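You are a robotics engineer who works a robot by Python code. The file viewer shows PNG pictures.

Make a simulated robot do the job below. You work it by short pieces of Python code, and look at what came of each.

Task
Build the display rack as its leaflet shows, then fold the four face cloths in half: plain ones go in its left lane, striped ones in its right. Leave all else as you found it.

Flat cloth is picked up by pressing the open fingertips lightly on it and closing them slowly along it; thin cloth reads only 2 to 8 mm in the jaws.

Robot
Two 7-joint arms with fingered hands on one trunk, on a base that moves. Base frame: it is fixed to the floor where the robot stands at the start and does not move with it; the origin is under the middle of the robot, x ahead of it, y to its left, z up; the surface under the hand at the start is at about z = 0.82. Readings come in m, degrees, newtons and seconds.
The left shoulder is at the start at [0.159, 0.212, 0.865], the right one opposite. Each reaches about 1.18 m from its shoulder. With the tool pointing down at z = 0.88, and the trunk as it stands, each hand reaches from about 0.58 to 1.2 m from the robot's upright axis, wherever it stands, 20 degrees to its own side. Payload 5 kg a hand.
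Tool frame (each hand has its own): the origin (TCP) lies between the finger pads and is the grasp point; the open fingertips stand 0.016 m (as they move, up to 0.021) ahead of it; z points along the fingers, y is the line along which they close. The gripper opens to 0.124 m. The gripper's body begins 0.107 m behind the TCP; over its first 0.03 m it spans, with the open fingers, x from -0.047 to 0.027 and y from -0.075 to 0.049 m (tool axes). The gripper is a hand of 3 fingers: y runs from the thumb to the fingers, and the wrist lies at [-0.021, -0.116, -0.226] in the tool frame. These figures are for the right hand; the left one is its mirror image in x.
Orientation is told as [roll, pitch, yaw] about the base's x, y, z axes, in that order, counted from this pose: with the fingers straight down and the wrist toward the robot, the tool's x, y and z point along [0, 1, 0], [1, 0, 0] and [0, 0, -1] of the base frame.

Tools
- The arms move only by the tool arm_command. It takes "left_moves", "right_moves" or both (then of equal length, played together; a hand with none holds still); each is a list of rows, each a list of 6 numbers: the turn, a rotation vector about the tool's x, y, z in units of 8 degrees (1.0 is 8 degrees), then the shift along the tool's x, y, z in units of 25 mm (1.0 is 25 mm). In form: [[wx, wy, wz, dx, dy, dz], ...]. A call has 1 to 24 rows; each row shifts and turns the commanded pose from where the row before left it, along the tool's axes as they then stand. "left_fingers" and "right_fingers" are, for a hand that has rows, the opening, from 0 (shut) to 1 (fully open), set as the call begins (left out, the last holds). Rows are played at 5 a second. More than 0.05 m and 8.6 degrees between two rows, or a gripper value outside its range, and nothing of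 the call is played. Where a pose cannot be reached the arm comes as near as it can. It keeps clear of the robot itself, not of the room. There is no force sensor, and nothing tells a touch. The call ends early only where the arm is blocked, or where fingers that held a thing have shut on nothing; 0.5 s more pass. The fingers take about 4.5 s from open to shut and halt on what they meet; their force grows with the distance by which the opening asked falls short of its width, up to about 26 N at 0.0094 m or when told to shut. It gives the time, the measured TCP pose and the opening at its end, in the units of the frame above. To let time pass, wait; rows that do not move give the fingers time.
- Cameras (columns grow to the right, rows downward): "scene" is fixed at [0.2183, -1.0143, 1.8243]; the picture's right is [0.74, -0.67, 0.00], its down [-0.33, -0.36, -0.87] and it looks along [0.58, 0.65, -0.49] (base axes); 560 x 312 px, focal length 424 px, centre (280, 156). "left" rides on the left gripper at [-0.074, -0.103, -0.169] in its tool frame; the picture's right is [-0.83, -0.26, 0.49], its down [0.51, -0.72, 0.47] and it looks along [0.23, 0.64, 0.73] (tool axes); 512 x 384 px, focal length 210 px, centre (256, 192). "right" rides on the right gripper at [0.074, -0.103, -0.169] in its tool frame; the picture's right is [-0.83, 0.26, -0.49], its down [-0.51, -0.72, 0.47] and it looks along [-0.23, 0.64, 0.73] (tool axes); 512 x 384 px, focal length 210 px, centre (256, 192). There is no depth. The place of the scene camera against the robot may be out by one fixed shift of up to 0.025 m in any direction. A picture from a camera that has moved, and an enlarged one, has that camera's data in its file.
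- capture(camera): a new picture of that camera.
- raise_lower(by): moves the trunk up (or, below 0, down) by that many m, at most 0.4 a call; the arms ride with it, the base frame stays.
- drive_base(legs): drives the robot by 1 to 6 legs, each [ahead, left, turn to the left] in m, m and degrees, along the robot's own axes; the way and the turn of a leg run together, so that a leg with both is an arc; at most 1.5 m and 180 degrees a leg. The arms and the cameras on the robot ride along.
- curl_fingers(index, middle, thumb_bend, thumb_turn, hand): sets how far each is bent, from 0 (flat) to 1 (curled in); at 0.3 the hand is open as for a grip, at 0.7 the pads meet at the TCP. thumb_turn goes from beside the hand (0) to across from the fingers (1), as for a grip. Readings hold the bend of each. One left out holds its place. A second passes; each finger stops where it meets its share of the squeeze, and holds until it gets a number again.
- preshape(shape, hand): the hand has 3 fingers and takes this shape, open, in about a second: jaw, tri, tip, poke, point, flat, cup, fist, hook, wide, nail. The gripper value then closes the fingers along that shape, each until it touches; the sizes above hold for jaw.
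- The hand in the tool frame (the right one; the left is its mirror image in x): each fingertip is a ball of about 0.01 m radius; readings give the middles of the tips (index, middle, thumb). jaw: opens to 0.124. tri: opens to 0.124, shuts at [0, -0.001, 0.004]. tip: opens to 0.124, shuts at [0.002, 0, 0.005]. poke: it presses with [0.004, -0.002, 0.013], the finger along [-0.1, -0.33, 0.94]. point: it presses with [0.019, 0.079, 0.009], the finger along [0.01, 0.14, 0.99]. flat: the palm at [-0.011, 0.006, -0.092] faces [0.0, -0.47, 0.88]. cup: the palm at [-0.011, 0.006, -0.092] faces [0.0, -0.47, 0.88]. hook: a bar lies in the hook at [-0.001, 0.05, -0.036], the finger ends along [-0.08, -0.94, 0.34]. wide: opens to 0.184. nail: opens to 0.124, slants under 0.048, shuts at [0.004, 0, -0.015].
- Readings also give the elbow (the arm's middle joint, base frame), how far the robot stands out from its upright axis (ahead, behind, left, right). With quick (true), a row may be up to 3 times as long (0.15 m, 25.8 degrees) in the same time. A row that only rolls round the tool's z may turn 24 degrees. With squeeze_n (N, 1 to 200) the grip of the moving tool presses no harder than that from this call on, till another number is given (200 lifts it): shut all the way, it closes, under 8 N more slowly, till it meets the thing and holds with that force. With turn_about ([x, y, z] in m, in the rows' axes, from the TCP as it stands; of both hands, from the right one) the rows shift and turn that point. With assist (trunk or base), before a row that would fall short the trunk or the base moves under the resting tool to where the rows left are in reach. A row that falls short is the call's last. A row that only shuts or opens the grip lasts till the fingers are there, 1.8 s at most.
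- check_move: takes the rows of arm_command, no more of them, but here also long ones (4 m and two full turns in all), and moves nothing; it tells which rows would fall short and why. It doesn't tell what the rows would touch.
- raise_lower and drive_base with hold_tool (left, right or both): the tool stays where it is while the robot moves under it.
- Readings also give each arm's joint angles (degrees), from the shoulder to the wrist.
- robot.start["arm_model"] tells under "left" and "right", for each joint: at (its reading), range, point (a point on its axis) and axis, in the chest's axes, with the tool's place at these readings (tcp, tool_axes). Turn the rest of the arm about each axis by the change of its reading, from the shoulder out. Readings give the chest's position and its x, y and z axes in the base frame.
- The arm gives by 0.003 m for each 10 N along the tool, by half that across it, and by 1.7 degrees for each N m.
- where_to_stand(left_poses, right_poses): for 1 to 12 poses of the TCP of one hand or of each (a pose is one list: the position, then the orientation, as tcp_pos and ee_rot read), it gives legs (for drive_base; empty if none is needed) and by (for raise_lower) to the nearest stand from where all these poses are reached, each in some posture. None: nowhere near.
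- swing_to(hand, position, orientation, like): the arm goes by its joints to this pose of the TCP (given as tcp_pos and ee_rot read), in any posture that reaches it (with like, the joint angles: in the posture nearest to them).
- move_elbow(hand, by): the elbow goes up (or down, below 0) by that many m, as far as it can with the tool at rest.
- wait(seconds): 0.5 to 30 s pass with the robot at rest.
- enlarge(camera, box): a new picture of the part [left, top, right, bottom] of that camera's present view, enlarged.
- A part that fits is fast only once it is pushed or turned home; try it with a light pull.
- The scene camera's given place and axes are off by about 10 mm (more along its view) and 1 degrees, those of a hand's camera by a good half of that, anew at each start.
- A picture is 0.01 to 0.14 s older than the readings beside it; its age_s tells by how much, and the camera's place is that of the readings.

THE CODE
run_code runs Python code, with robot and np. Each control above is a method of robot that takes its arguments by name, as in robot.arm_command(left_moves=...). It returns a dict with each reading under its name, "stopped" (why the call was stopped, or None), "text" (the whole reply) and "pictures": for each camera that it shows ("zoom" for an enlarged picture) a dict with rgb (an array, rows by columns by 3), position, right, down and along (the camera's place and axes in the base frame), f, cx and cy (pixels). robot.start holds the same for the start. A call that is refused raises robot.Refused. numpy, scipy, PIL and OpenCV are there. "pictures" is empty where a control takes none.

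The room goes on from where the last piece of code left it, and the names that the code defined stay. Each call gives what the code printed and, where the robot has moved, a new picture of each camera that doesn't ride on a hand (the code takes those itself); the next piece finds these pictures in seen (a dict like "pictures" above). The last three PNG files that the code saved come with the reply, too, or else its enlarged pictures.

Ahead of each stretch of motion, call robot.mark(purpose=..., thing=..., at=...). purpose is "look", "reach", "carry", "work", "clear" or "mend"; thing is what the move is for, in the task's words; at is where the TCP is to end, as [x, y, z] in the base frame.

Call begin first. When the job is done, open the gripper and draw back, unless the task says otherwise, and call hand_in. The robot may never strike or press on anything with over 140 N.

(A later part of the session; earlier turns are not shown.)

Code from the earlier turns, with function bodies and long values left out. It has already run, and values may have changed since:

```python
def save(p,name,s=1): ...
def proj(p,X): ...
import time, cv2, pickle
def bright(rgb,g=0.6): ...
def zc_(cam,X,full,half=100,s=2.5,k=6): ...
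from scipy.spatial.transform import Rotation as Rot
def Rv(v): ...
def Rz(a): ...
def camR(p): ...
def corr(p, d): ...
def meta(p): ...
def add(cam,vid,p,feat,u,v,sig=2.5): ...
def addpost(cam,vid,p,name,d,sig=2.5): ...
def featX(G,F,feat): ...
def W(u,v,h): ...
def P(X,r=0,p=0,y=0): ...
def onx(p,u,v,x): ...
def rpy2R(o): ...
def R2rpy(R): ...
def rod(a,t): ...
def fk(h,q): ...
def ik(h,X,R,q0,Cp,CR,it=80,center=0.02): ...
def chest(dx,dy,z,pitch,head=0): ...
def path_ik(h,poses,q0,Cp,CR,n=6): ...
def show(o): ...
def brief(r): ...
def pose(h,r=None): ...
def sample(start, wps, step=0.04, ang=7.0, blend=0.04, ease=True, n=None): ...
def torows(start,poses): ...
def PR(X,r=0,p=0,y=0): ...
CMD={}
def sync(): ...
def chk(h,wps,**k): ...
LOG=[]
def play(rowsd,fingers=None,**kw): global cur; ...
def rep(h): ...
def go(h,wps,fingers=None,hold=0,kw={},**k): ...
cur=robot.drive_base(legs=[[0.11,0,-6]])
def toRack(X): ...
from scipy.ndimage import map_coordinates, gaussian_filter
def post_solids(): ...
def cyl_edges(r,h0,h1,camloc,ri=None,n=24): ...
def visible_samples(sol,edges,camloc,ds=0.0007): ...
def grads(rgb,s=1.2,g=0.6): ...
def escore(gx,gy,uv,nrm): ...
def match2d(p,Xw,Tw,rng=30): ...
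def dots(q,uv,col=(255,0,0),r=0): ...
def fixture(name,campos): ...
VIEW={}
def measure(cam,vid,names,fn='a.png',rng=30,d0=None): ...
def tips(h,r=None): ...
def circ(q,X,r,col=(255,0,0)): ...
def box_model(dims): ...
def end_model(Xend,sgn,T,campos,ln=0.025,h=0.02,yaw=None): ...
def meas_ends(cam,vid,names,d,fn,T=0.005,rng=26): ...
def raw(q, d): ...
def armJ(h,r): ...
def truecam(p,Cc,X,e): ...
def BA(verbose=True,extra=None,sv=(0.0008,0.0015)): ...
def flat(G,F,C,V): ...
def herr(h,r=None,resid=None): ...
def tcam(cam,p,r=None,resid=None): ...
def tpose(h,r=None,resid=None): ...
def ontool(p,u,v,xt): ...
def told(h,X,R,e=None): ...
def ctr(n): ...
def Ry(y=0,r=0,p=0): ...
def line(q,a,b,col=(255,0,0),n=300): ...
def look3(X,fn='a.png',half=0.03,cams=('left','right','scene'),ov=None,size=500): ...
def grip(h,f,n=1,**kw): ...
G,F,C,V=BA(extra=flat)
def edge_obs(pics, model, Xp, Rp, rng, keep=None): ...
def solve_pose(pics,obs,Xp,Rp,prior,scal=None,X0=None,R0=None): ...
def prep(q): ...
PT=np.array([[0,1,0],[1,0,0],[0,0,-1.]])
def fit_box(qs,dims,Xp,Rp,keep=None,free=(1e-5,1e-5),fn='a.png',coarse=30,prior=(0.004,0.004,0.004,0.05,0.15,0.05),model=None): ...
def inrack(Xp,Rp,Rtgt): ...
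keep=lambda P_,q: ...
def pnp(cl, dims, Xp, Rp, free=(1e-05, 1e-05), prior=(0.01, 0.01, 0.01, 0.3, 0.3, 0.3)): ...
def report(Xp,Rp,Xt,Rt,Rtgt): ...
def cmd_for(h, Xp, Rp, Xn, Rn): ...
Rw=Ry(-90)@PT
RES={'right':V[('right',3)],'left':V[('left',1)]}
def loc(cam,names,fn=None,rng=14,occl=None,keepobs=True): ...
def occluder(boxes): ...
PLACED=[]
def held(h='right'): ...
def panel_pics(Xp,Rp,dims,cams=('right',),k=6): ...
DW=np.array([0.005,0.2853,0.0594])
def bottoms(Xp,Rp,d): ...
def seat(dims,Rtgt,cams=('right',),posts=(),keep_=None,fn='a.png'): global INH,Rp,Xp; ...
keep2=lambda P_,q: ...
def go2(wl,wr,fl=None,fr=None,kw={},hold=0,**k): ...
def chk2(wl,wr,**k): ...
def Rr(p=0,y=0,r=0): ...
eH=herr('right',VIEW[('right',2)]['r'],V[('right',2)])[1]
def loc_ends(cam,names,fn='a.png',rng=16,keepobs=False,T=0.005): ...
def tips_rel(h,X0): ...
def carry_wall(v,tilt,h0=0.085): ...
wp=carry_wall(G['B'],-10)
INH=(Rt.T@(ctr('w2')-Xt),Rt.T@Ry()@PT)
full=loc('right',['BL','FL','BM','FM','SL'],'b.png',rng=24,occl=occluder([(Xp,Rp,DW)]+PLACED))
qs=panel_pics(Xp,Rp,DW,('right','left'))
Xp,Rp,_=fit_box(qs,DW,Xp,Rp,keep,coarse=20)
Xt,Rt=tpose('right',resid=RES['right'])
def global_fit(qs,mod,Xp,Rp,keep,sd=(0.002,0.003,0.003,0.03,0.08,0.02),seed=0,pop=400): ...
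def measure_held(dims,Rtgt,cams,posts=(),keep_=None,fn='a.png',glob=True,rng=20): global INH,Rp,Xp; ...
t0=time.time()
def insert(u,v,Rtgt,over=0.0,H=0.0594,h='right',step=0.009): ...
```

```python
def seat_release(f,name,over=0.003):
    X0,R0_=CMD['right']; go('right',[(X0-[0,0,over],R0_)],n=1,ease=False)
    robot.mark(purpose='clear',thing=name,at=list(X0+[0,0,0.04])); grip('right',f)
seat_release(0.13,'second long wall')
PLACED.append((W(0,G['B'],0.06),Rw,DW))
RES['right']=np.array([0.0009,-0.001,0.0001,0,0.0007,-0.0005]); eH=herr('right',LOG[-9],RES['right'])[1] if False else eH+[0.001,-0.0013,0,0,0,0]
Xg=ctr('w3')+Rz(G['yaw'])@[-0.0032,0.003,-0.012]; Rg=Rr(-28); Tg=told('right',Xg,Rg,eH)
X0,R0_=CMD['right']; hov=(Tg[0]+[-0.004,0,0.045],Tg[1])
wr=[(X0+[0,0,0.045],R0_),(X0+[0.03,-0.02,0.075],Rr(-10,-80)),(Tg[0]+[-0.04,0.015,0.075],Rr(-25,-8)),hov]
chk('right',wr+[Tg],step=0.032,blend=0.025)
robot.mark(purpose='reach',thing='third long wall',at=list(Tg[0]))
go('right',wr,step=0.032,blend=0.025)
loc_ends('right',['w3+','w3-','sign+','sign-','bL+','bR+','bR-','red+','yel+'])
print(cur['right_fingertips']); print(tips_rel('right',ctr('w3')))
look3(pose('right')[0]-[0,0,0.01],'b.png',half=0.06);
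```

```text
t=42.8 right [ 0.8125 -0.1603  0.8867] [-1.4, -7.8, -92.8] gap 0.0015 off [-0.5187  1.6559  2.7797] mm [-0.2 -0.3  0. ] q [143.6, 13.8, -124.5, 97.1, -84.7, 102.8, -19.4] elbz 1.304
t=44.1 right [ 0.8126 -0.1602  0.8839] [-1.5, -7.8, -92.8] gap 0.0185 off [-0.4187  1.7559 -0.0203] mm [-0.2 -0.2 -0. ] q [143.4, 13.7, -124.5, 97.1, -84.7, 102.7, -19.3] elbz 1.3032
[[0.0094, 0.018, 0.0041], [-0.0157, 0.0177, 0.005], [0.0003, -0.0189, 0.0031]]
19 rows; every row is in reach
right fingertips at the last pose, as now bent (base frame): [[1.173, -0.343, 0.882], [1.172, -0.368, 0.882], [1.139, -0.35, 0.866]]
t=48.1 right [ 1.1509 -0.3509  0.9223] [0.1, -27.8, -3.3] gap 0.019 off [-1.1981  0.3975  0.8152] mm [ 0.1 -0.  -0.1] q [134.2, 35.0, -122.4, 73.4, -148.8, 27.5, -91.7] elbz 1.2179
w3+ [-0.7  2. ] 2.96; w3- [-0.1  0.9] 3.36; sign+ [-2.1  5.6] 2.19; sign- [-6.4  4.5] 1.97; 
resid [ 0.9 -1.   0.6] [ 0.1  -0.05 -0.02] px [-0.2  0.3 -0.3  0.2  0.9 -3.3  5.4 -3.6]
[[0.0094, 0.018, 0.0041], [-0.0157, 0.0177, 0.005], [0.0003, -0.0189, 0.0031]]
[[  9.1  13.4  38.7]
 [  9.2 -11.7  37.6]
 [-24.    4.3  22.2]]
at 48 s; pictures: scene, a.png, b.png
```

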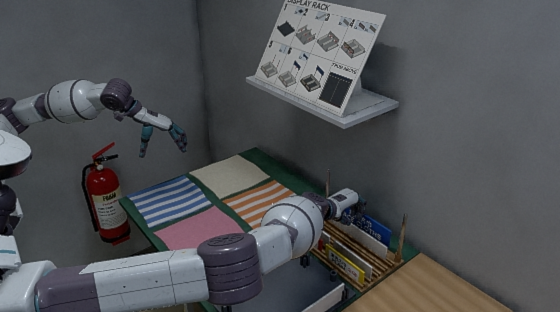

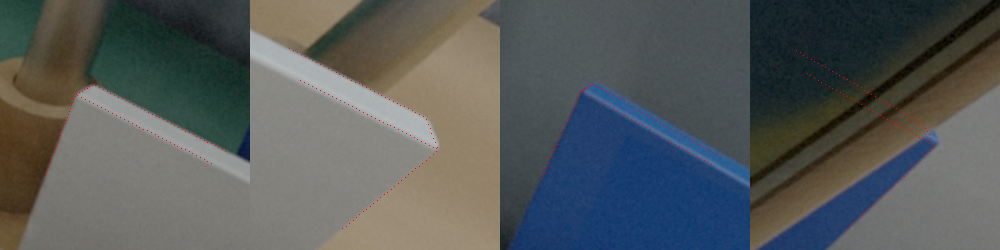

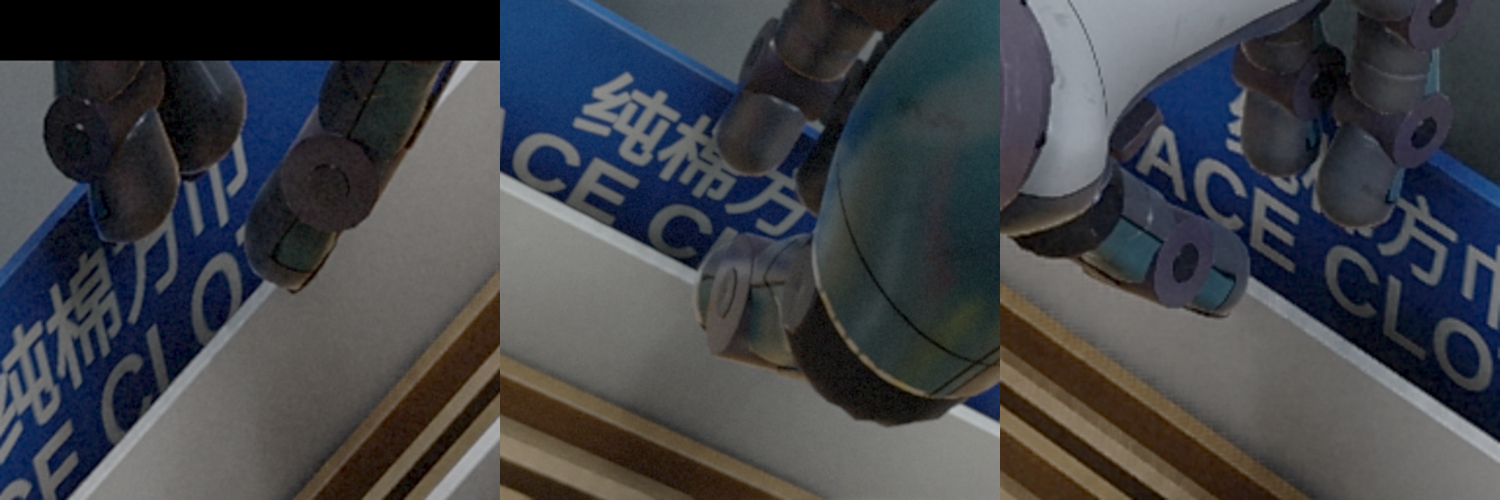

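```python
X0,R0_=CMD['right']; U=Rz(G['yaw'])[:,0]
go('right',[(X0+U*0.0055+[0,0,-0.028],R0_),(X0+U*0.0055+[0,0,-0.046],R0_)],step=0.012,blend=0.004)
print(tips_rel('right',ctr('w3')))
grip('right',0,kw_=None) if False else grip('right',0,squeeze_n=8)
print(tips_rel('right',ctr('w3')))
look3(pose('right')[0],'b.png',half=0.06);
```

```text
t=49.4 right [ 1.1562 -0.3513  0.8767] [0.2, -27.9, -3.4] gap 0.019 off [-1.3902  0.2932  1.2152] mm [ 0.1 -0.1 -0.2] q [128.9, 34.4, -119.6, 70.7, -154.2, 26.9, -89.1] elbz 1.183
[[ 14.5  13.2  -6.8]
 [ 14.7 -11.8  -7.9]
 [-18.5   4.3 -23.4]]
t=51.2 right [ 1.156  -0.3513  0.8766] [0.2, -27.8, -3.4] gap 0.0043 off [-1.5902  0.2932  1.1152] mm [ 0.1 -0.  -0.2] q [129.0, 34.4, -119.7, 70.7, -154.0, 26.9, -89.2] elbz 1.183
[[0.0088, 0.0091, 0.0041], [-0.0164, 0.0097, 0.0051], [0.0006, -0.0127, 0.0027]]
[[  6.5  12.7 -11.2]
 [  7.5 -12.5 -11.9]
 [-13.4   4.5 -20.2]]
at 51 s; pictures: scene, b.png
```

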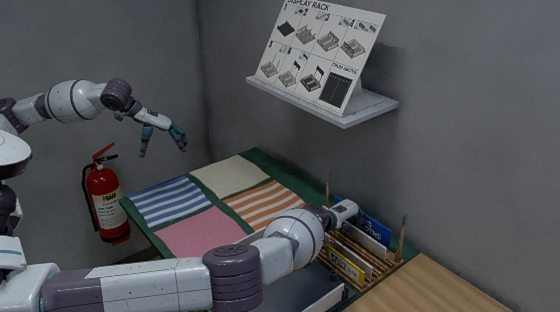

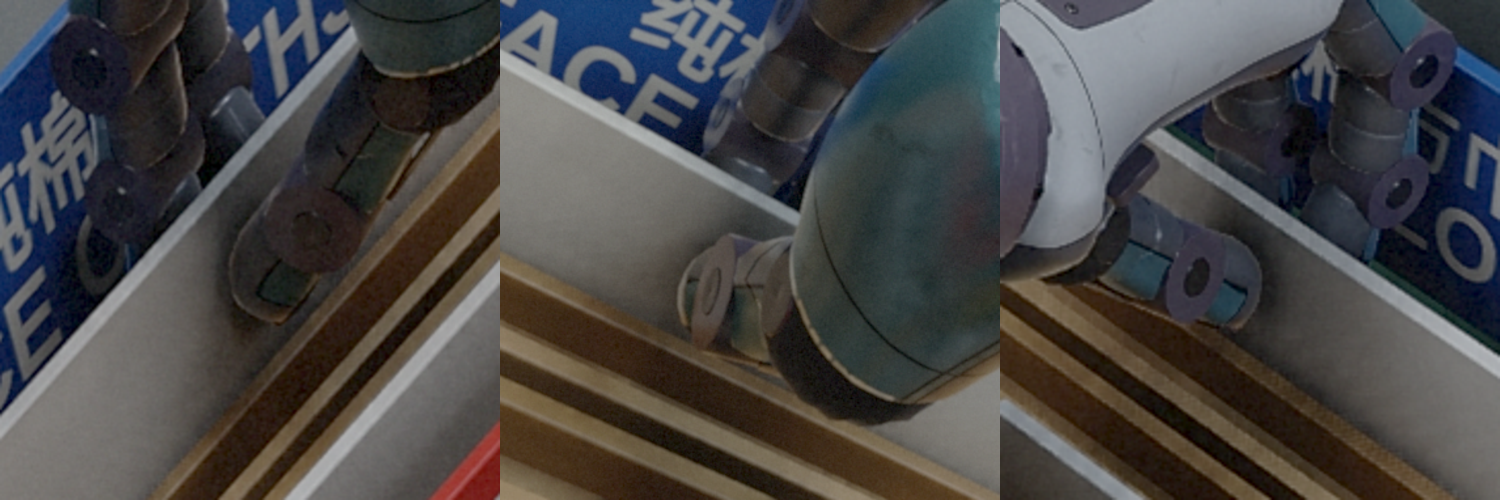

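```python
Xt,Rt=tpose('right',resid=RES['right']); INH=(Rt.T@(ctr('w3')-U*0.004-Xt),Rt.T@Rr(-5)@PT)
robot.mark(purpose='carry',thing='third long wall',at=list(W(0,0,0.05)))
X0,R0_=CMD['right']
go('right',[(X0-U*0.003+[0,0,0.03],R0_),(X0-U*0.015+[0,0,0.055],Rr(-24))],step=0.014,blend=0.008)
print(cur['right_fingertips'])
measure_held(DW,Ry()@PT,('right','scene'))
```

```text
t=52.9 right [ 1.1416 -0.3498  0.9314] [0.2, -24.2, -3.4] gap 0.004 off [-1.0119  0.9868  0.9152] mm [ 0.2 -0.2 -0.2] q [136.0, 35.1, -122.9, 73.8, -138.0, 28.1, -100.8] elbz 1.2319
[[0.0084, 0.0076, 0.0036], [-0.0163, 0.0088, 0.0033], [0.0006, -0.0127, 0.0027]]
global [np.float64(0.625), np.float64(0.625), np.float64(0.625), np.float64(0.549)]
fit n 61 med px 0.27 sd mm [0.15 0.21 0.16] deg [0.09 0.09 0.07] dims [0.005  0.2853 0.0594]
in tool mm [ -4.5  -1.2 -13.7] deg [8.42 1.04 0.66]
in rack [ 0.3352 -0.0067  0.1106] [  1.45 -16.    -0.55]
bottom corner [352.5 137.3  57.3]
bottom corner [ 350.8 -147.9   49.8]
at 53 s; pictures: scene, a.png
```

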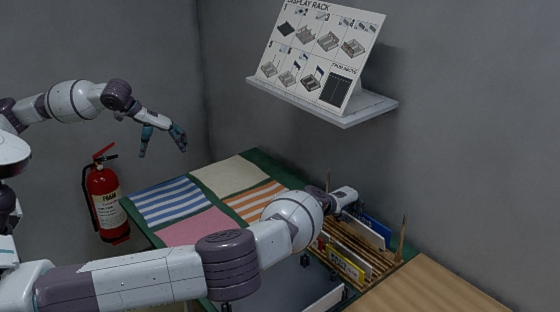

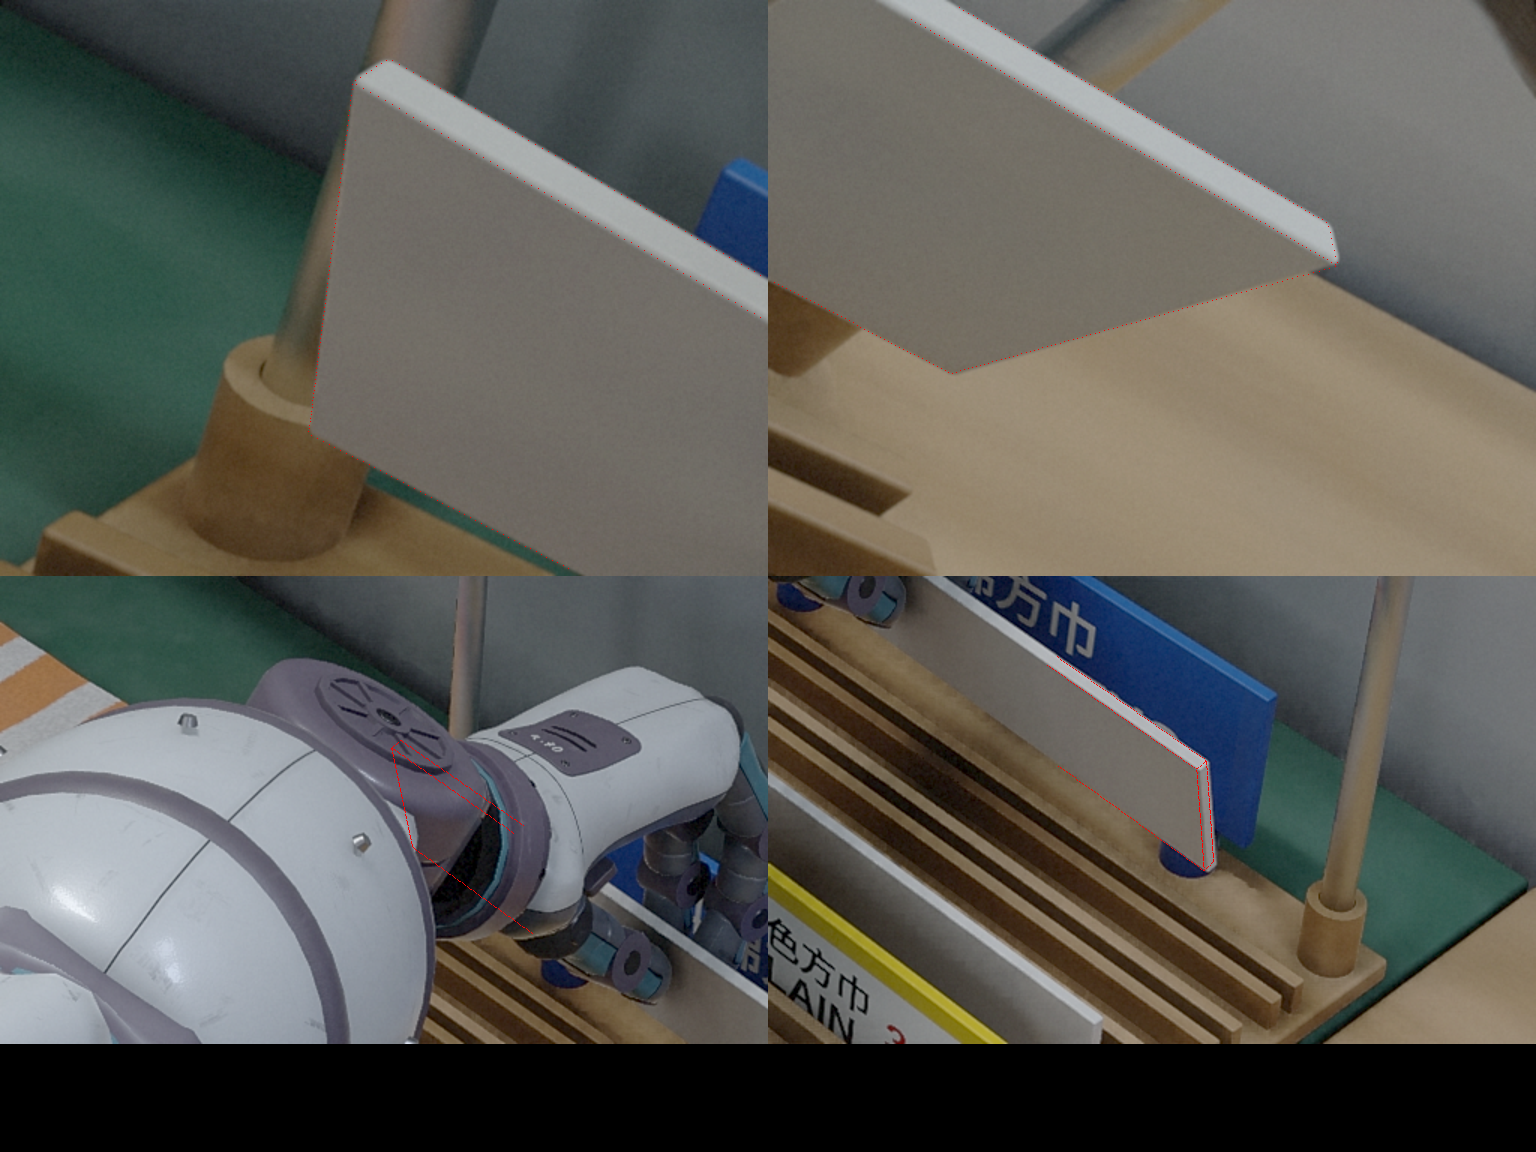

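```python
def hand_for(Xn,Rn,e):
    Rh=Rn@INH[1].T; return told('right',Xn-Rh@INH[0],Rh,e)
eR_=herr('right',VIEW[('right',3)]['r'],V[('right',3)])[1]
Rf=Ry()@PT
wp=[hand_for(W(0.32,-0.007,0.142),Rr(-6)@PT,eH),hand_for(W(0.24,-0.005,0.145),Rr(0,-14)@PT,eH),hand_for(W(0.03,0,0.138),Rr(0,-85)@PT,eR_),hand_for(W(0,0,0.113),Rw,eR_)]
go('right',wp,step=0.028,blend=0.02,kw=dict(squeeze_n=200))
RES['right']=np.array([0.001,-0.0002,0.0003,-0.002,-0.002,0])
measure_held(DW,Rw,('right','scene'),posts=['BM','FM','BR','SR','SL'])
```

```text
t=57.0 right [ 0.8028 -0.3312  0.9328] [-1.2, -8.4, -92.9] gap 0.002 off [-1.0252  0.6579 -0.3888] mm [-0.1 -0.2 -0.2] q [146.7, 33.7, -123.6, 105.2, -96.1, 107.0, -29.7] elbz 1.305
BM [-0.8 -0.9] q 2.4; FM [-1.  -1.9] q 2.62; BR [-1.6  0.6] q 2.46; SR [-1.4  0.6] q 2.77; 
resid [0.6 0.2 0.4] [-0.2  -0.19 -0.  ] px [-0.1  0.3 -0.1  0.   0.1 -0.1  0.1 -0.3]
global [np.float64(0.866), np.float64(0.866), np.float64(0.865), np.float64(0.865)]
fit n 64 med px 0.31 sd mm [0.05 0.07 0.05] deg [0.03 0.08 0.02] dims [0.005  0.2853 0.0594]
in tool mm [ -4.8  -0.5 -13.5] deg [ 7.36  0.39 -1.59]
in rack [-0.002   0.0007  0.1125] [-1.24  0.41  1.8 ]
bottom corner [140.2   3.9  52. ]
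bottom corner [-145.    -5.    54.2]
at 57 s; pictures: scene, b.png, a.png
```

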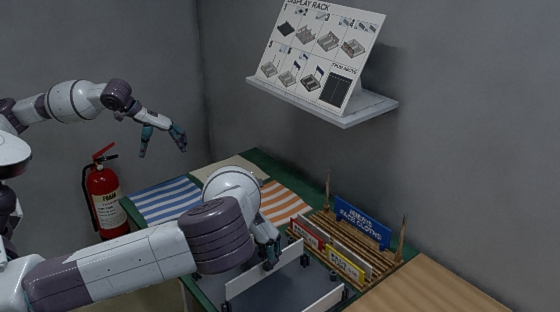

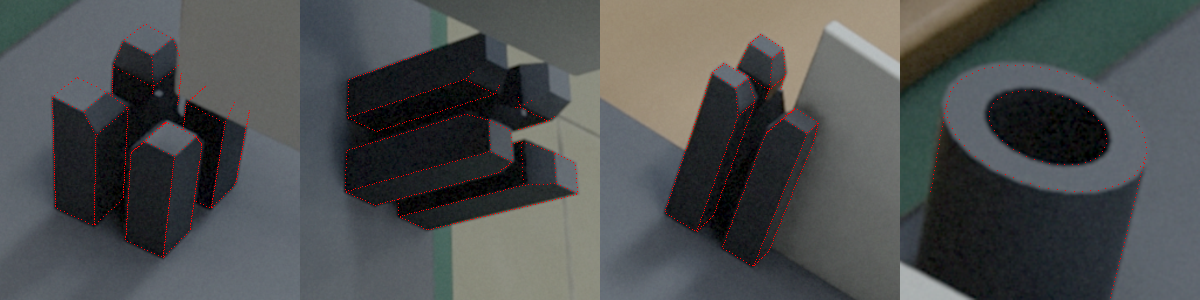

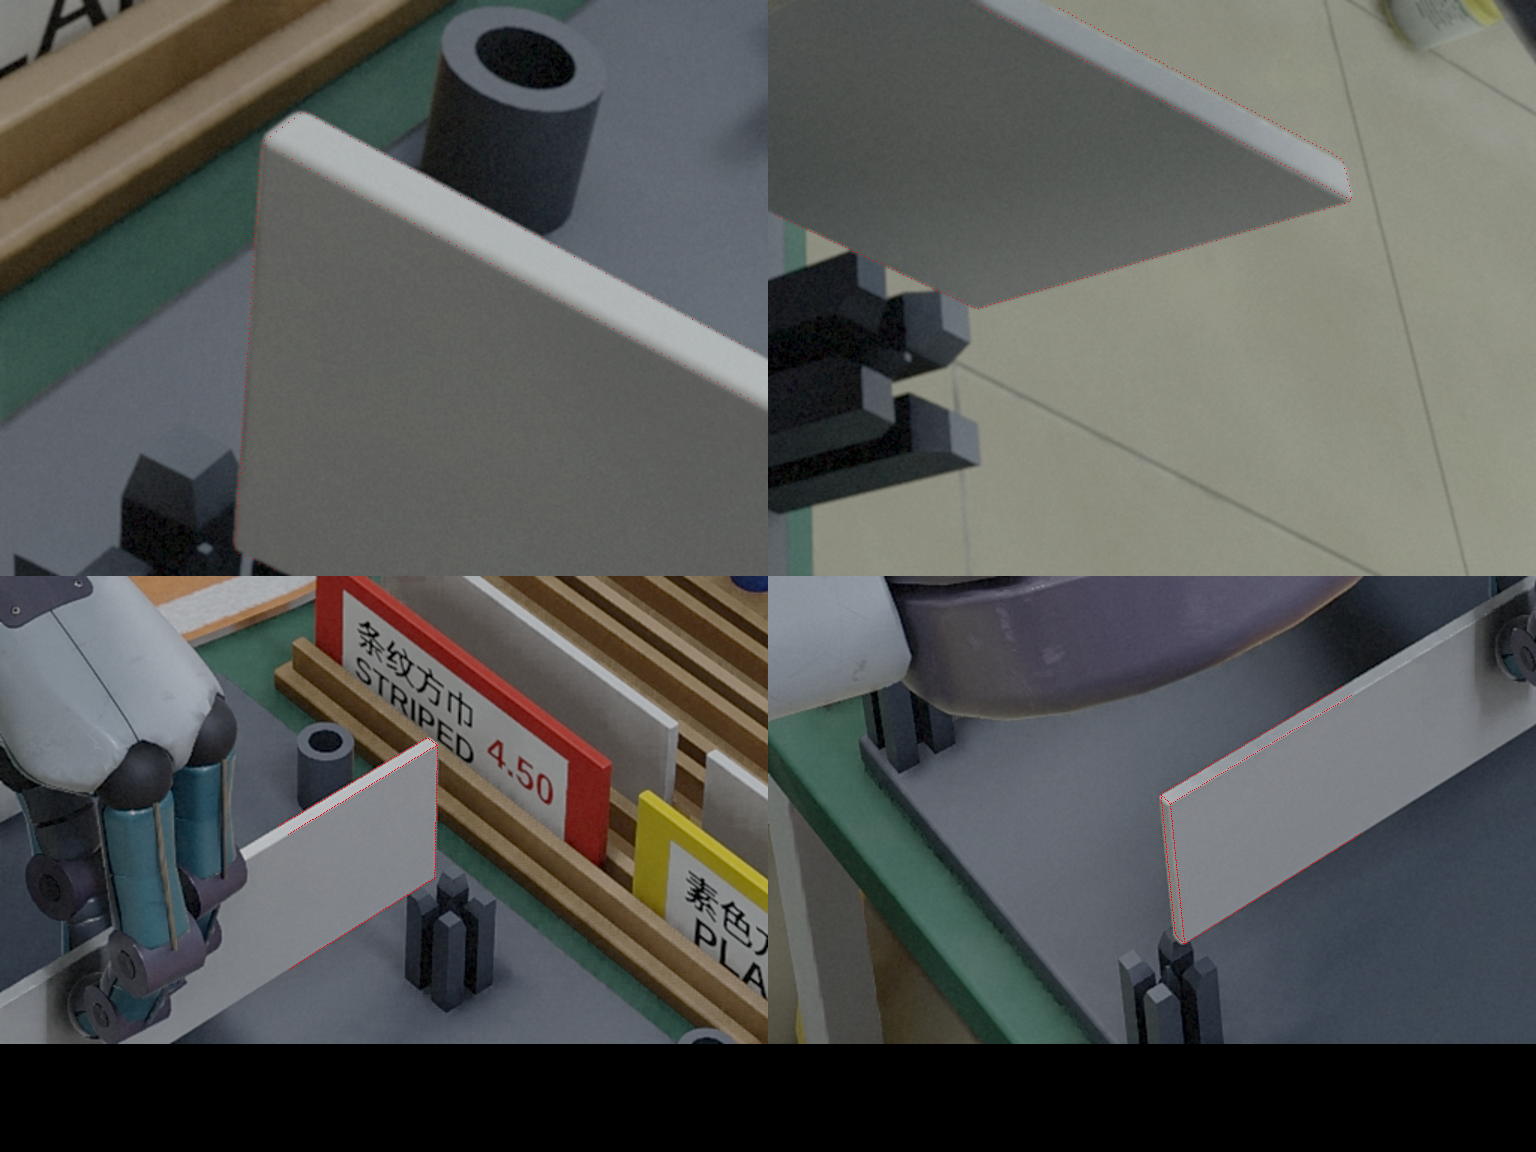

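```python
robot.mark(purpose='work',thing='third long wall into the middle posts',at=list(W(0,0,0.046)))
insert(0,0,Rw,0.003)
measure_held(DW,Rw,('right','scene'),posts=['BM','FM','BR','SR'],keep_=keep2,glob=True,rng=12)
```

```text
t=59.2 right [ 0.8052 -0.3312  0.8798] [-0.6, -7.0, -94.5] gap 0.002 off [-0.5731  1.3142  2.7413] mm [ 0.1 -0.4  0. ] q [142.1, 33.6, -124.1, 104.0, -98.2, 104.1, -26.6] elbz 1.274
BM [0.6 0.6] q 2.21; FM [1.5 1. ] q 2.43; BR [1.2 0.1] q 2.18; SR [1.3 1.3] q 2.34; 
resid [0.7 0.  0.4] [-0.11 -0.27  0.04] px [-0.   0.4 -0.1  0.  -0.1  0.3  0.1 -0.7]
global [np.float64(0.915), np.float64(0.915), np.float64(0.915), np.float64(0.914)]
fit n 48 med px 0.26 sd mm [0.06 0.09 0.07] deg [0.03 0.17 0.03] dims [0.005  0.2853 0.0594]
in tool mm [ -4.5  -0.4 -13.4] deg [ 7.04  0.14 -1.27]
in rack [0.0009 0.0004 0.0594] [-0.05 -0.04 -0.  ]
bottom corner [143.6   0.4   0.1]
bottom corner [-141.7    0.4   -0.1]
at 59 s; pictures: scene, b.png, a.png
```

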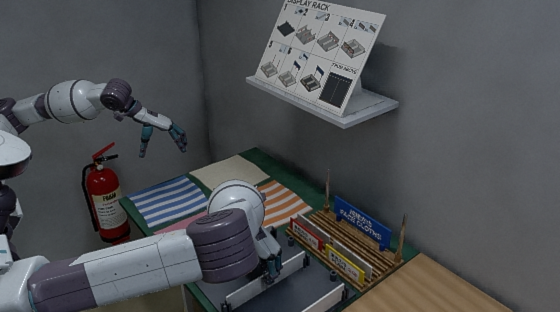

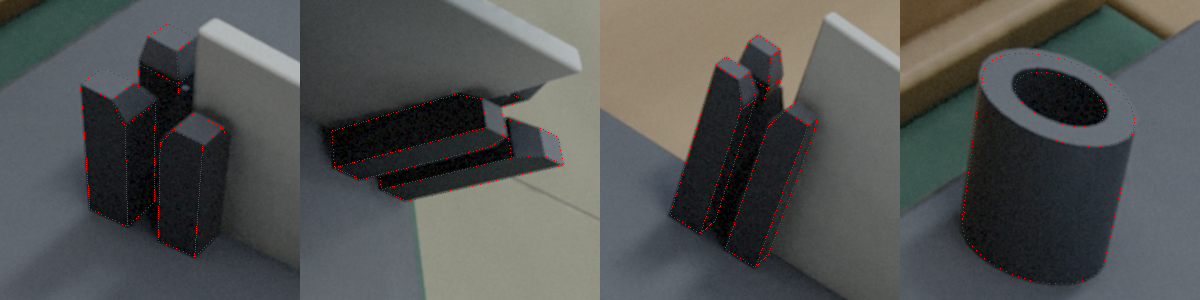

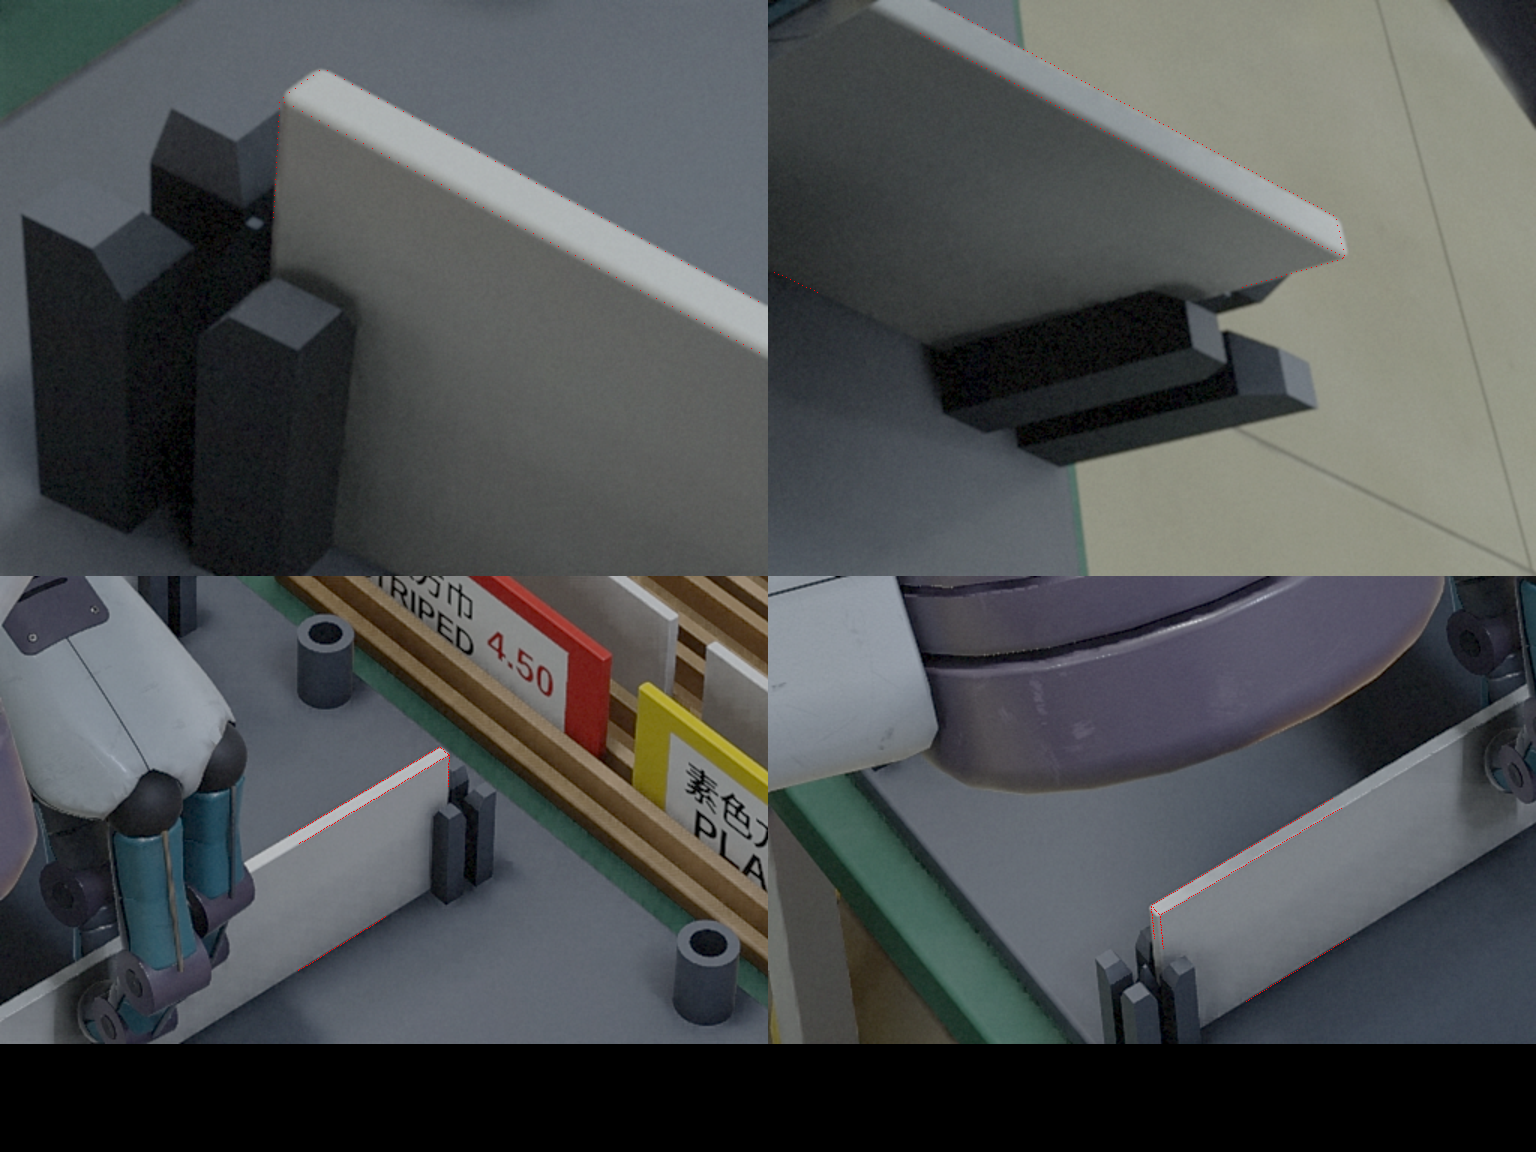

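```python
robot.mark(purpose='clear',thing='third long wall',at=list(CMD['right'][0]+[0,0,0.05])); grip('right',0.10)
PLACED.append((W(0,0,0.06),Rw,DW))
Gold=dict(G); Fold=dict(F)
t0=time.time(); G,F,C,V=BA(extra=flat); yw=np.degrees(G['yaw']); U=Rz(G['yaw'])[:,0]; print(time.time()-t0)
Rw=Ry(-90)@PT; Rf=Ry()@PT
def predict(h,X,R):
    # told command for a wanted true pose, with the arm's error taken at a posture near the present one
    Cp=np.array(cur['chest position']); CR=np.array(cur['chest axes']).T
    q=path_ik(h,[list(X)+list(R2rpy(R))],cur[h+'_joint angles'],Cp,CR,n=4)[0][0]
    r={'chest position':Cp,'chest axes':CR.T,h+'_joint angles':q,h+'_tcp_pos':X}
    return told(h,X,R,herr(h,r)[1])
def approach(n,du=0.0015,dv=0.003,dh=-0.004,tilt=0):
    Tg=predict('right',ctr(n)+Rz(G['yaw'])@[du,dv,dh],Rr(tilt)); return (Tg[0]+[0.001,-0.0007,-0.0007],Tg[1])
Tg=approach('bL'); X0,R0_=CMD['right']; hov=(Tg[0]+[0,0,0.03],Tg[1])
wr=[(X0+[0,0,0.05],R0_),(X0+[0.03,0.01,0.075],Rr(-6,-80)),(Tg[0]+[-0.03,-0.01,0.065],Rr(0,-8)),hov]
robot.mark(purpose='reach',thing='left back panel',at=list(Tg[0]))
go('right',wr,step=0.032,blend=0.025)
RES['right']=np.zeros(6)
loc_ends('right',['bL+','bL-','red+','red-','bR+','yel+','sign+'])
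print(cur['right_fingertips']); print(tips_rel('right',ctr('bL')))
```

```text
t=60.7 right [ 0.805  -0.3309  0.877 ] [-0.7, -7.0, -94.4] gap 0.0145 off [-0.7731  1.6142 -0.0587] mm [ 0.1 -0.3  0.1] q [141.9, 33.6, -124.2, 103.9, -98.3, 104.0, -26.5] elbz 1.272
[[0.0092, 0.0155, 0.0041], [-0.0164, 0.016, 0.0054], [0.0007, -0.0165, 0.0033]]
x=0.8012(1.2) y=-0.3287(1.6) z=0.8366(1.3) yaw=-0.0538(2.6) A=0.1471(0.2) B=0.1682(0.3) hc=0.0389(0.2) hp=0.0404(0.2) w=0.0109(0.0) g=0.0032(0.1) su=0.1742(0.3) sv=0.1001(0.2) hs=0.0275(0.2)
scene [13.4  2.1  1.6] [-1.2  -0.11  0.14]
left [ 0.3 -3.3  1.4] [ 0.16 -0.18  0.3 ]
right [7.1 2.8 8.6] [-0.32  0.04  0.5 ]
qleft [ 0.04 -0.07  0.02  0.04 -0.07 -0.02 -0.05] [ 0.2 -0.1  0. ]
qright [ 0.22 -0.07 -0.    0.05 -0.21  0.08  0.09] [-0.2  0.1 -0. ]
('left', 0) err [-0.1 -0.7  0. ] [ 0.1  -0.09 -0.09] resid [ 0.  -0.  -0.5] [0.   0.03 0.01]
('left', 1) err [ 0.1 -0.9  1.1] [ 0.07 -0.16 -0.15] resid [ 0.1 -0.   0.5] [ 0.01 -0.03 -0.02]
('right', 0) err [-0.8 -0.1  1.7] [-0.15 -0.28 -0.19] resid [-0.1 -0.3  0. ] [-0.03 -0.   -0.02]
('right', 1) err [-0.   0.3  2.2] [-0.18 -0.29 -0.09] resid [-0.4  0.2  0.2] [ 0.01 -0.03 -0.04]
('right', 2) err [0.3 1.1 3.7] [-0.19 -0.2  -0.02] resid [-0.4  0.4  0.2] [ 0.    0.05 -0.02]
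('right', 3) err [ 1.3 -0.   2.9] [-0.24 -0.28  0.33] resid [ 0.2 -0.2  0. ] [0.01 0.07 0.31]
('right', 11) err [1.2 0.1 2.8] [-0.25 -0.37  0.01] resid [ 0.  -0.1 -0.1] [-0.   -0.02 -0.04]
('right', 12) err [1.5 0.2 2.4] [-0.25 -0.37  0.05] resid [ 0.1  0.  -0.5] [-0.   -0.02 -0.02]
('right', 13) err [1.3 0.  2.4] [-0.25 -0.37  0.04] resid [-0.  -0.1 -0.5] [-0.   -0.02 -0.03]
('right', 15) err [1.4 0.1 3.1] [-0.25 -0.43  0.11] resid [ 0.4 -0.1  0.5] [-0.04 -0.04 -0.01]
('right', 16) err [1.4 0.1 2.6] [-0.21 -0.39  0.14] resid [ 0.2 -0.  -0. ] [-0.01 -0.    0.01]
('right', 18) err [1.  0.4 2.8] [-0.23 -0.37  0.1 ] resid [-0.1  0.2  0. ] [-0.    0.01  0.  ]
('right', 19) err [1.4 0.2 2.7] [-0.19 -0.38  0.12] resid [ 0.   0.1 -0. ] [ 0.03 -0.01  0.  ]
rms 0.46261971712202143
9.860042333602905
t=64.8 right [ 1.0631 -0.2577  0.9155] [0.2, 0.3, -3.1] gap 0.015 off [-1.5275  1.0201  1.2513] mm [0. 0. 0.] q [136.5, 31.0, -115.5, 75.7, -102.2, 48.6, -128.8] elbz 1.2411
bL+ [-0.4  2.3] 2.87; bL- [ 9.6 -7.8] 1.8; red+ [1.9 1.9] 2.35; red- [-1.6  1.6] 1.85; bR+ [0.8 0.9] 2.4; yel+ [2.2 1.7] 2.21; sign+ [ 4.7 -0.6] 2.05; 
resid [ 0.3  0.4 -0.2] [-0.01  0.19 -0.05] px [ 1.9 -0.8 -7.3  9.2 -0.4  0.   3.8  0.2  1.   0.1 -0.6 -0.5 -2.3  0.3]
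[[0.0092, 0.0155, 0.0041], [-0.0156, 0.0155, 0.0045], [0.0007, -0.0165, 0.0033]]
[[ 16.5  12.9  22.1]
 [ 16.5 -11.9  21.7]
 [-15.5   4.4  23. ]]
at 65 s; pictures: scene, a.png
```

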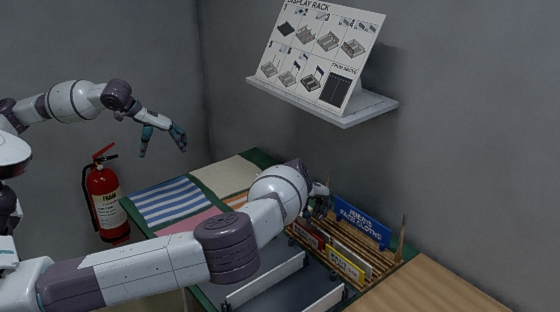

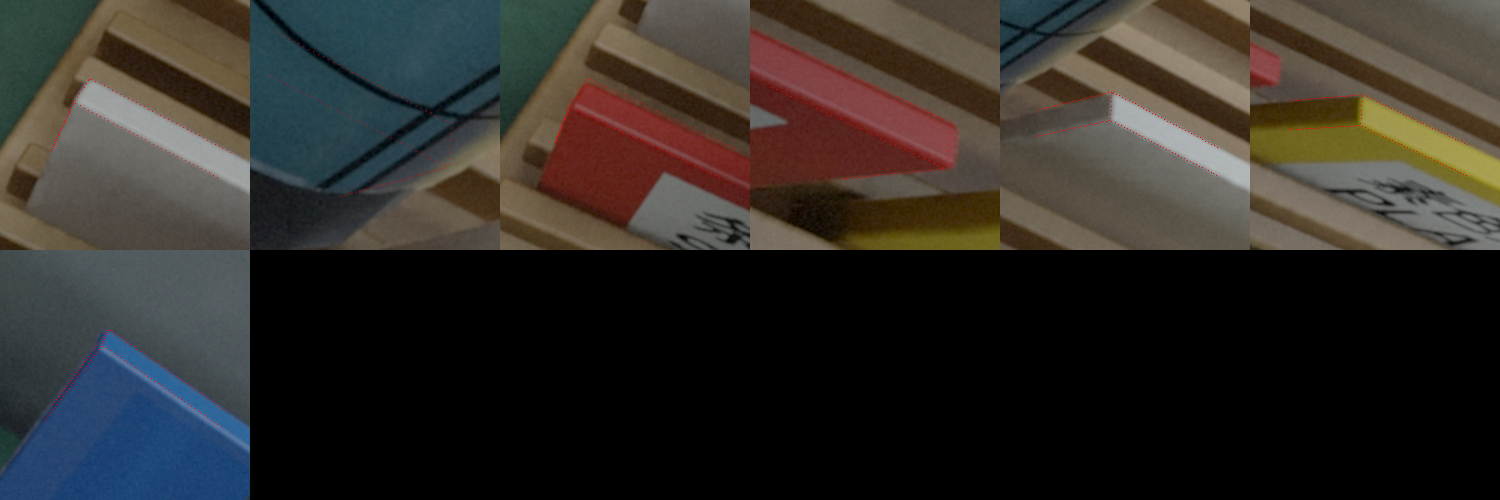

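```python
DS=np.array([0.005,0.1595,0.0594])
def pick(n,dz=0.030,du=0.0007):
    global INH
    X0,R0_=CMD['right']; go('right',[(X0+U*du+[0,0,-dz],R0_)],step=0.012); print(tips_rel('right',ctr(n)))
    grip('right',0); Xt,Rt=tpose('right',resid=RES['right']); I=(Rt.T@(ctr(n)-Xt),Rt.T@Rf); I[0][1]=np.mean([np.mean([t[1] for t in cur['right_fingertips'][:2]]),cur['right_fingertips'][2][1]]); INH=I
def hand_for2(Xn,Rn):
    Rh=Rn@INH[1].T; T=predict('right',Xn-Rh@INH[0],Rh); return (T[0]+[0.001,-0.001,0],T[1])
def carry_short(u,v,hh=0.129,hc=0.142):
    X0,R0_=CMD['right']; Th=hand_for2(W(u,v,hh),Rf); zc=Th[0][2]+hc-hh
    a=X0.copy(); a[2]=zc; b=Th[0].copy(); b[2]=zc; d=b-a; d/=np.linalg.norm(d)
    return [(X0+[0,0,0.03],R0_),(a+d*0.004,R0_),(b-d*0.015,Th[1]),Th]
pick('bL')
robot.mark(purpose='carry',thing='left back panel',at=list(W(G['A'],G['B']/2,0.056)))
go('right',carry_short(G['A'],G['B']/2),step=0.026,blend=0.018)
keepS=lambda P_,q:np.abs(P_[:,1])>0.035
RES['right']=np.zeros(6)
measure_held(DS,Rf,('right','scene'),posts=['BL','BM','SL'],keep_=keepS)
```

```text
t=66.0 right [ 1.0644 -0.2575  0.8848] [0.3, 0.3, -3.2] gap 0.015 off [-0.9265  1.2577  0.5513] mm [ 0.1  0.  -0.1] q [134.7, 30.4, -117.0, 75.2, -103.7, 46.2, -127.1] elbz 1.2299
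[[ 17.9  13.2  -8.6]
 [ 17.9 -11.6  -9. ]
 [-14.1   4.7  -7.7]]
t=67.4 right [ 1.0646 -0.2577  0.8852] [0.2, 0.2, -3.2] gap 0.0037 off [-0.7265  1.0577  0.9513] mm [ 0.  -0.1 -0.1] q [134.8, 30.4, -117.0, 75.2, -103.7, 46.2, -127.1] elbz 1.2301
[[0.0083, 0.0079, 0.0045], [-0.0144, 0.0087, 0.0041], [-0.0001, -0.0107, 0.0035]]
t=69.8 right [ 0.9538 -0.2492  0.9589] [0.2, 0.2, -3.2] gap 0.0027 off [-0.5347  1.254   0.3516] mm [ 0.  -0.3 -0. ] q [144.5, 40.5, -116.9, 97.6, -108.2, 54.6, -116.8] elbz 1.2819
BL [1.  5.5] q 2.38; BM [2.9 4.3] q 1.74; SL [1.3 6.5] q 1.95; 
resid [ 0.7  0.6 -0.1] [ 0.08 -0.11 -0.06] px [ 0.   0.4 -0.3  0.4  0.3 -2.4]
global [np.float64(0.671), np.float64(0.67), np.float64(0.67), np.float64(0.669)]
fit n 53 med px 0.16 sd mm [0.1  0.06 0.16] deg [0.1  0.05 0.06] dims [0.005  0.1595 0.0594]
in tool mm [-3.3 -2.3 -4.6] deg [2.05 0.81 1.82]
in rack [0.1471 0.0854 0.1297] [ 0.92  1.82 -1.95]
bottom corner [148.  166.1  71.6]
bottom corner [142.5   6.7  69.1]
at 70 s; pictures: scene, b.png, a.png
```

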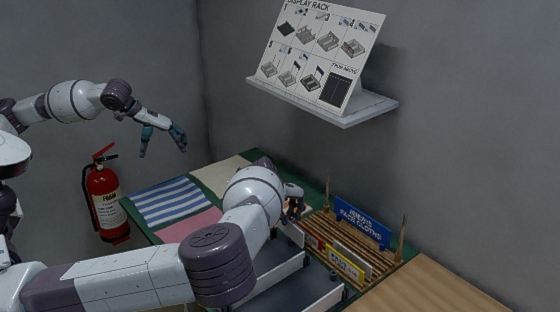

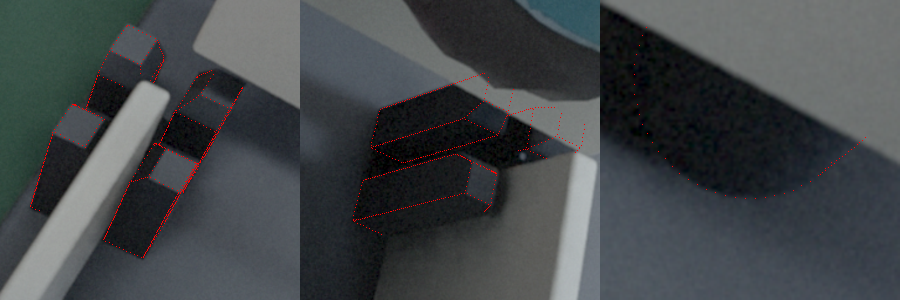

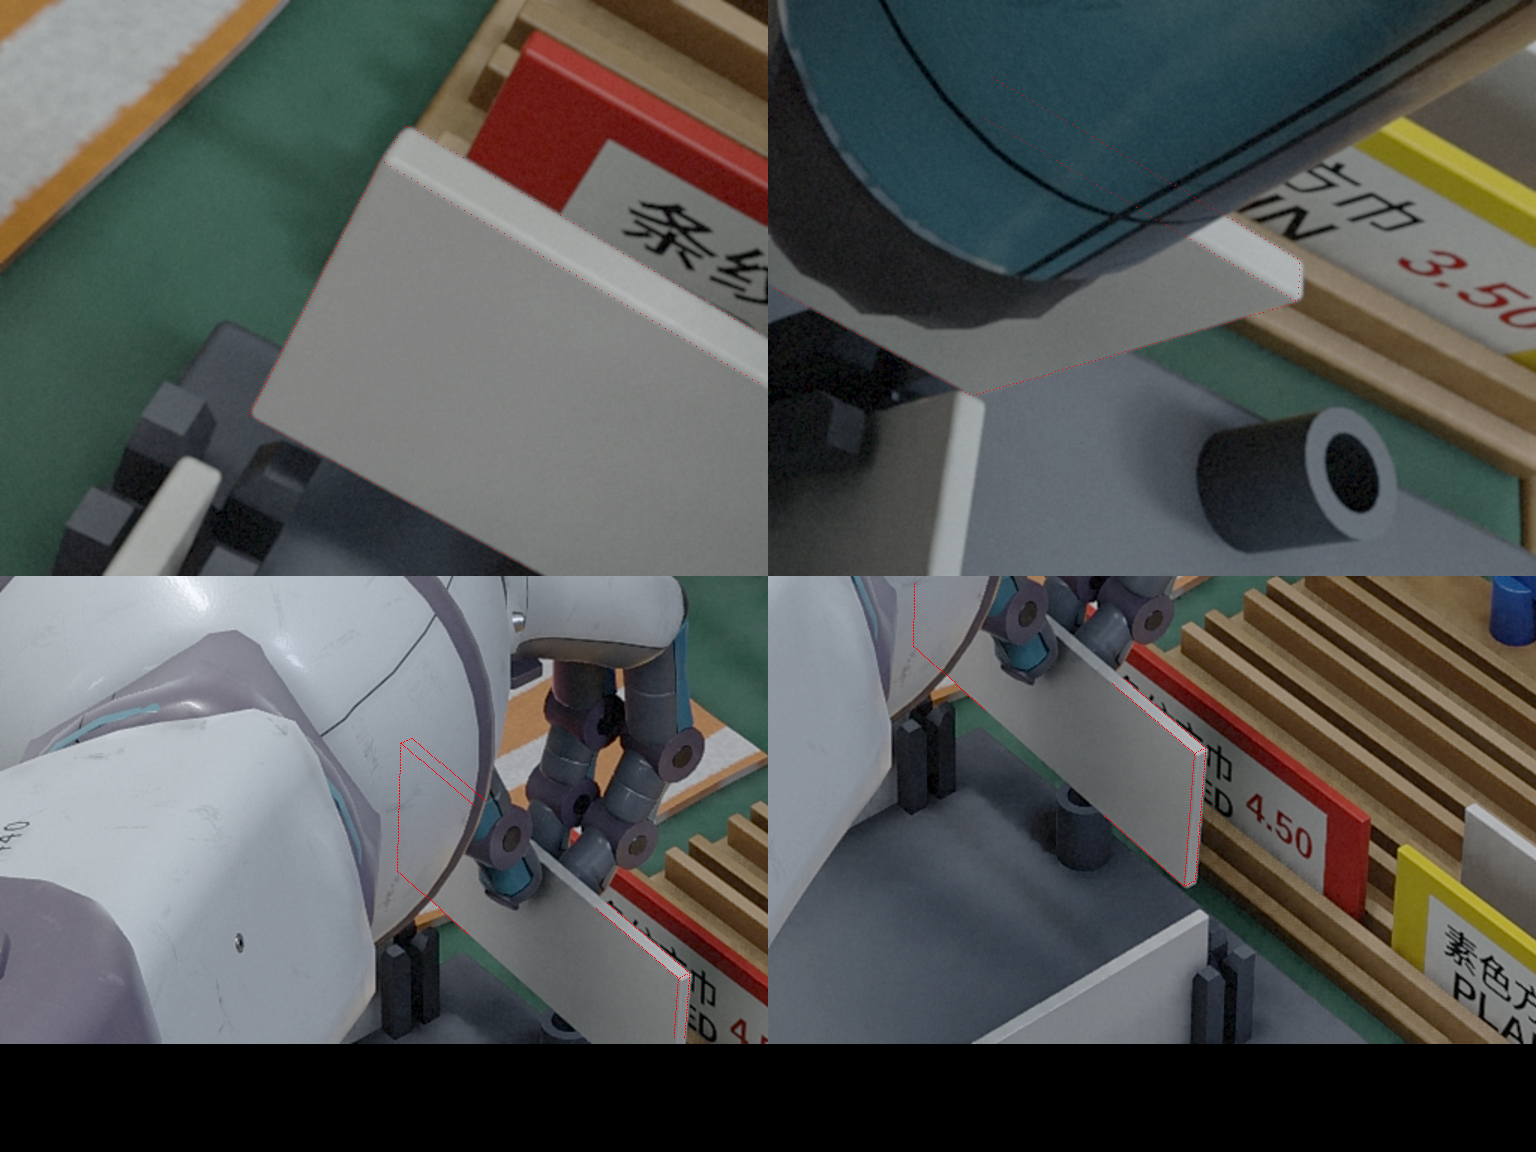

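```python
def insert(u,v,Rtgt,over=0.003,H=0.0594,h1=0.063,h='right',step=0.011):
    T1=cmd_for(h,Xp,Rp,W(u,v,h1+H),Rtgt); T2=cmd_for(h,Xp,Rp,W(u,v,H-over),Rtgt)
    p1=sample(CMD[h],[T1],step=0.006,ang=1.5,ease=False); p2=sample(T1,[T2],step=step)
    ok=play({h:torows(CMD[h],p1+p2)}); CMD[h]=T2; rep(h); return ok
robot.mark(purpose='work',thing='left back panel into its posts',at=list(W(G['A'],G['B']/2,0.055)))
insert(G['A'],G['B']/2,Rf)
keepS2=lambda P_,q:(np.abs(P_[:,1])>0.035)&((P_[:,2]>-0.015)|(np.abs(P_[:,1])<0.06))
measure_held(DS,Rf,('right','scene'),posts=['BL','BM'],keep_=keepS2,glob=False,rng=10)
```

```text
t=72.3 right [ 0.9541 -0.2486  0.9014] [-0.6, -2.3, -1.5] gap 0.0027 off [-0.4301  3.2846 16.1384] mm [ 0.2 -1.  -0.3] q [140.3, 40.3, -119.3, 98.4, -117.1, 50.0, -111.9] elbz 1.2571
BL [-2.  -0.9] q 2.26; BM [-1.2 -1.9] q 1.87; 
resid [ 0.7  0.2 -0.1] [ 0.09 -0.01 -0.14] px [ 0.2 -0.2 -0.2  0.1]
fit n 34 med px 0.24 sd mm [0.97 0.45 1.45] deg [0.78 0.2  0.54] dims [0.005  0.1595 0.0594]
in tool mm [-1.9  3.   3.9] deg [ 2.73 -3.02  3.46]
in rack [0.1531 0.0871 0.0639] [-3.62  0.04 -2.04]
bottom corner [155.8 162.9  -0.4]
bottom corner [150.1   3.9   9.7]
at 72 s; pictures: scene, b.png, a.png
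```

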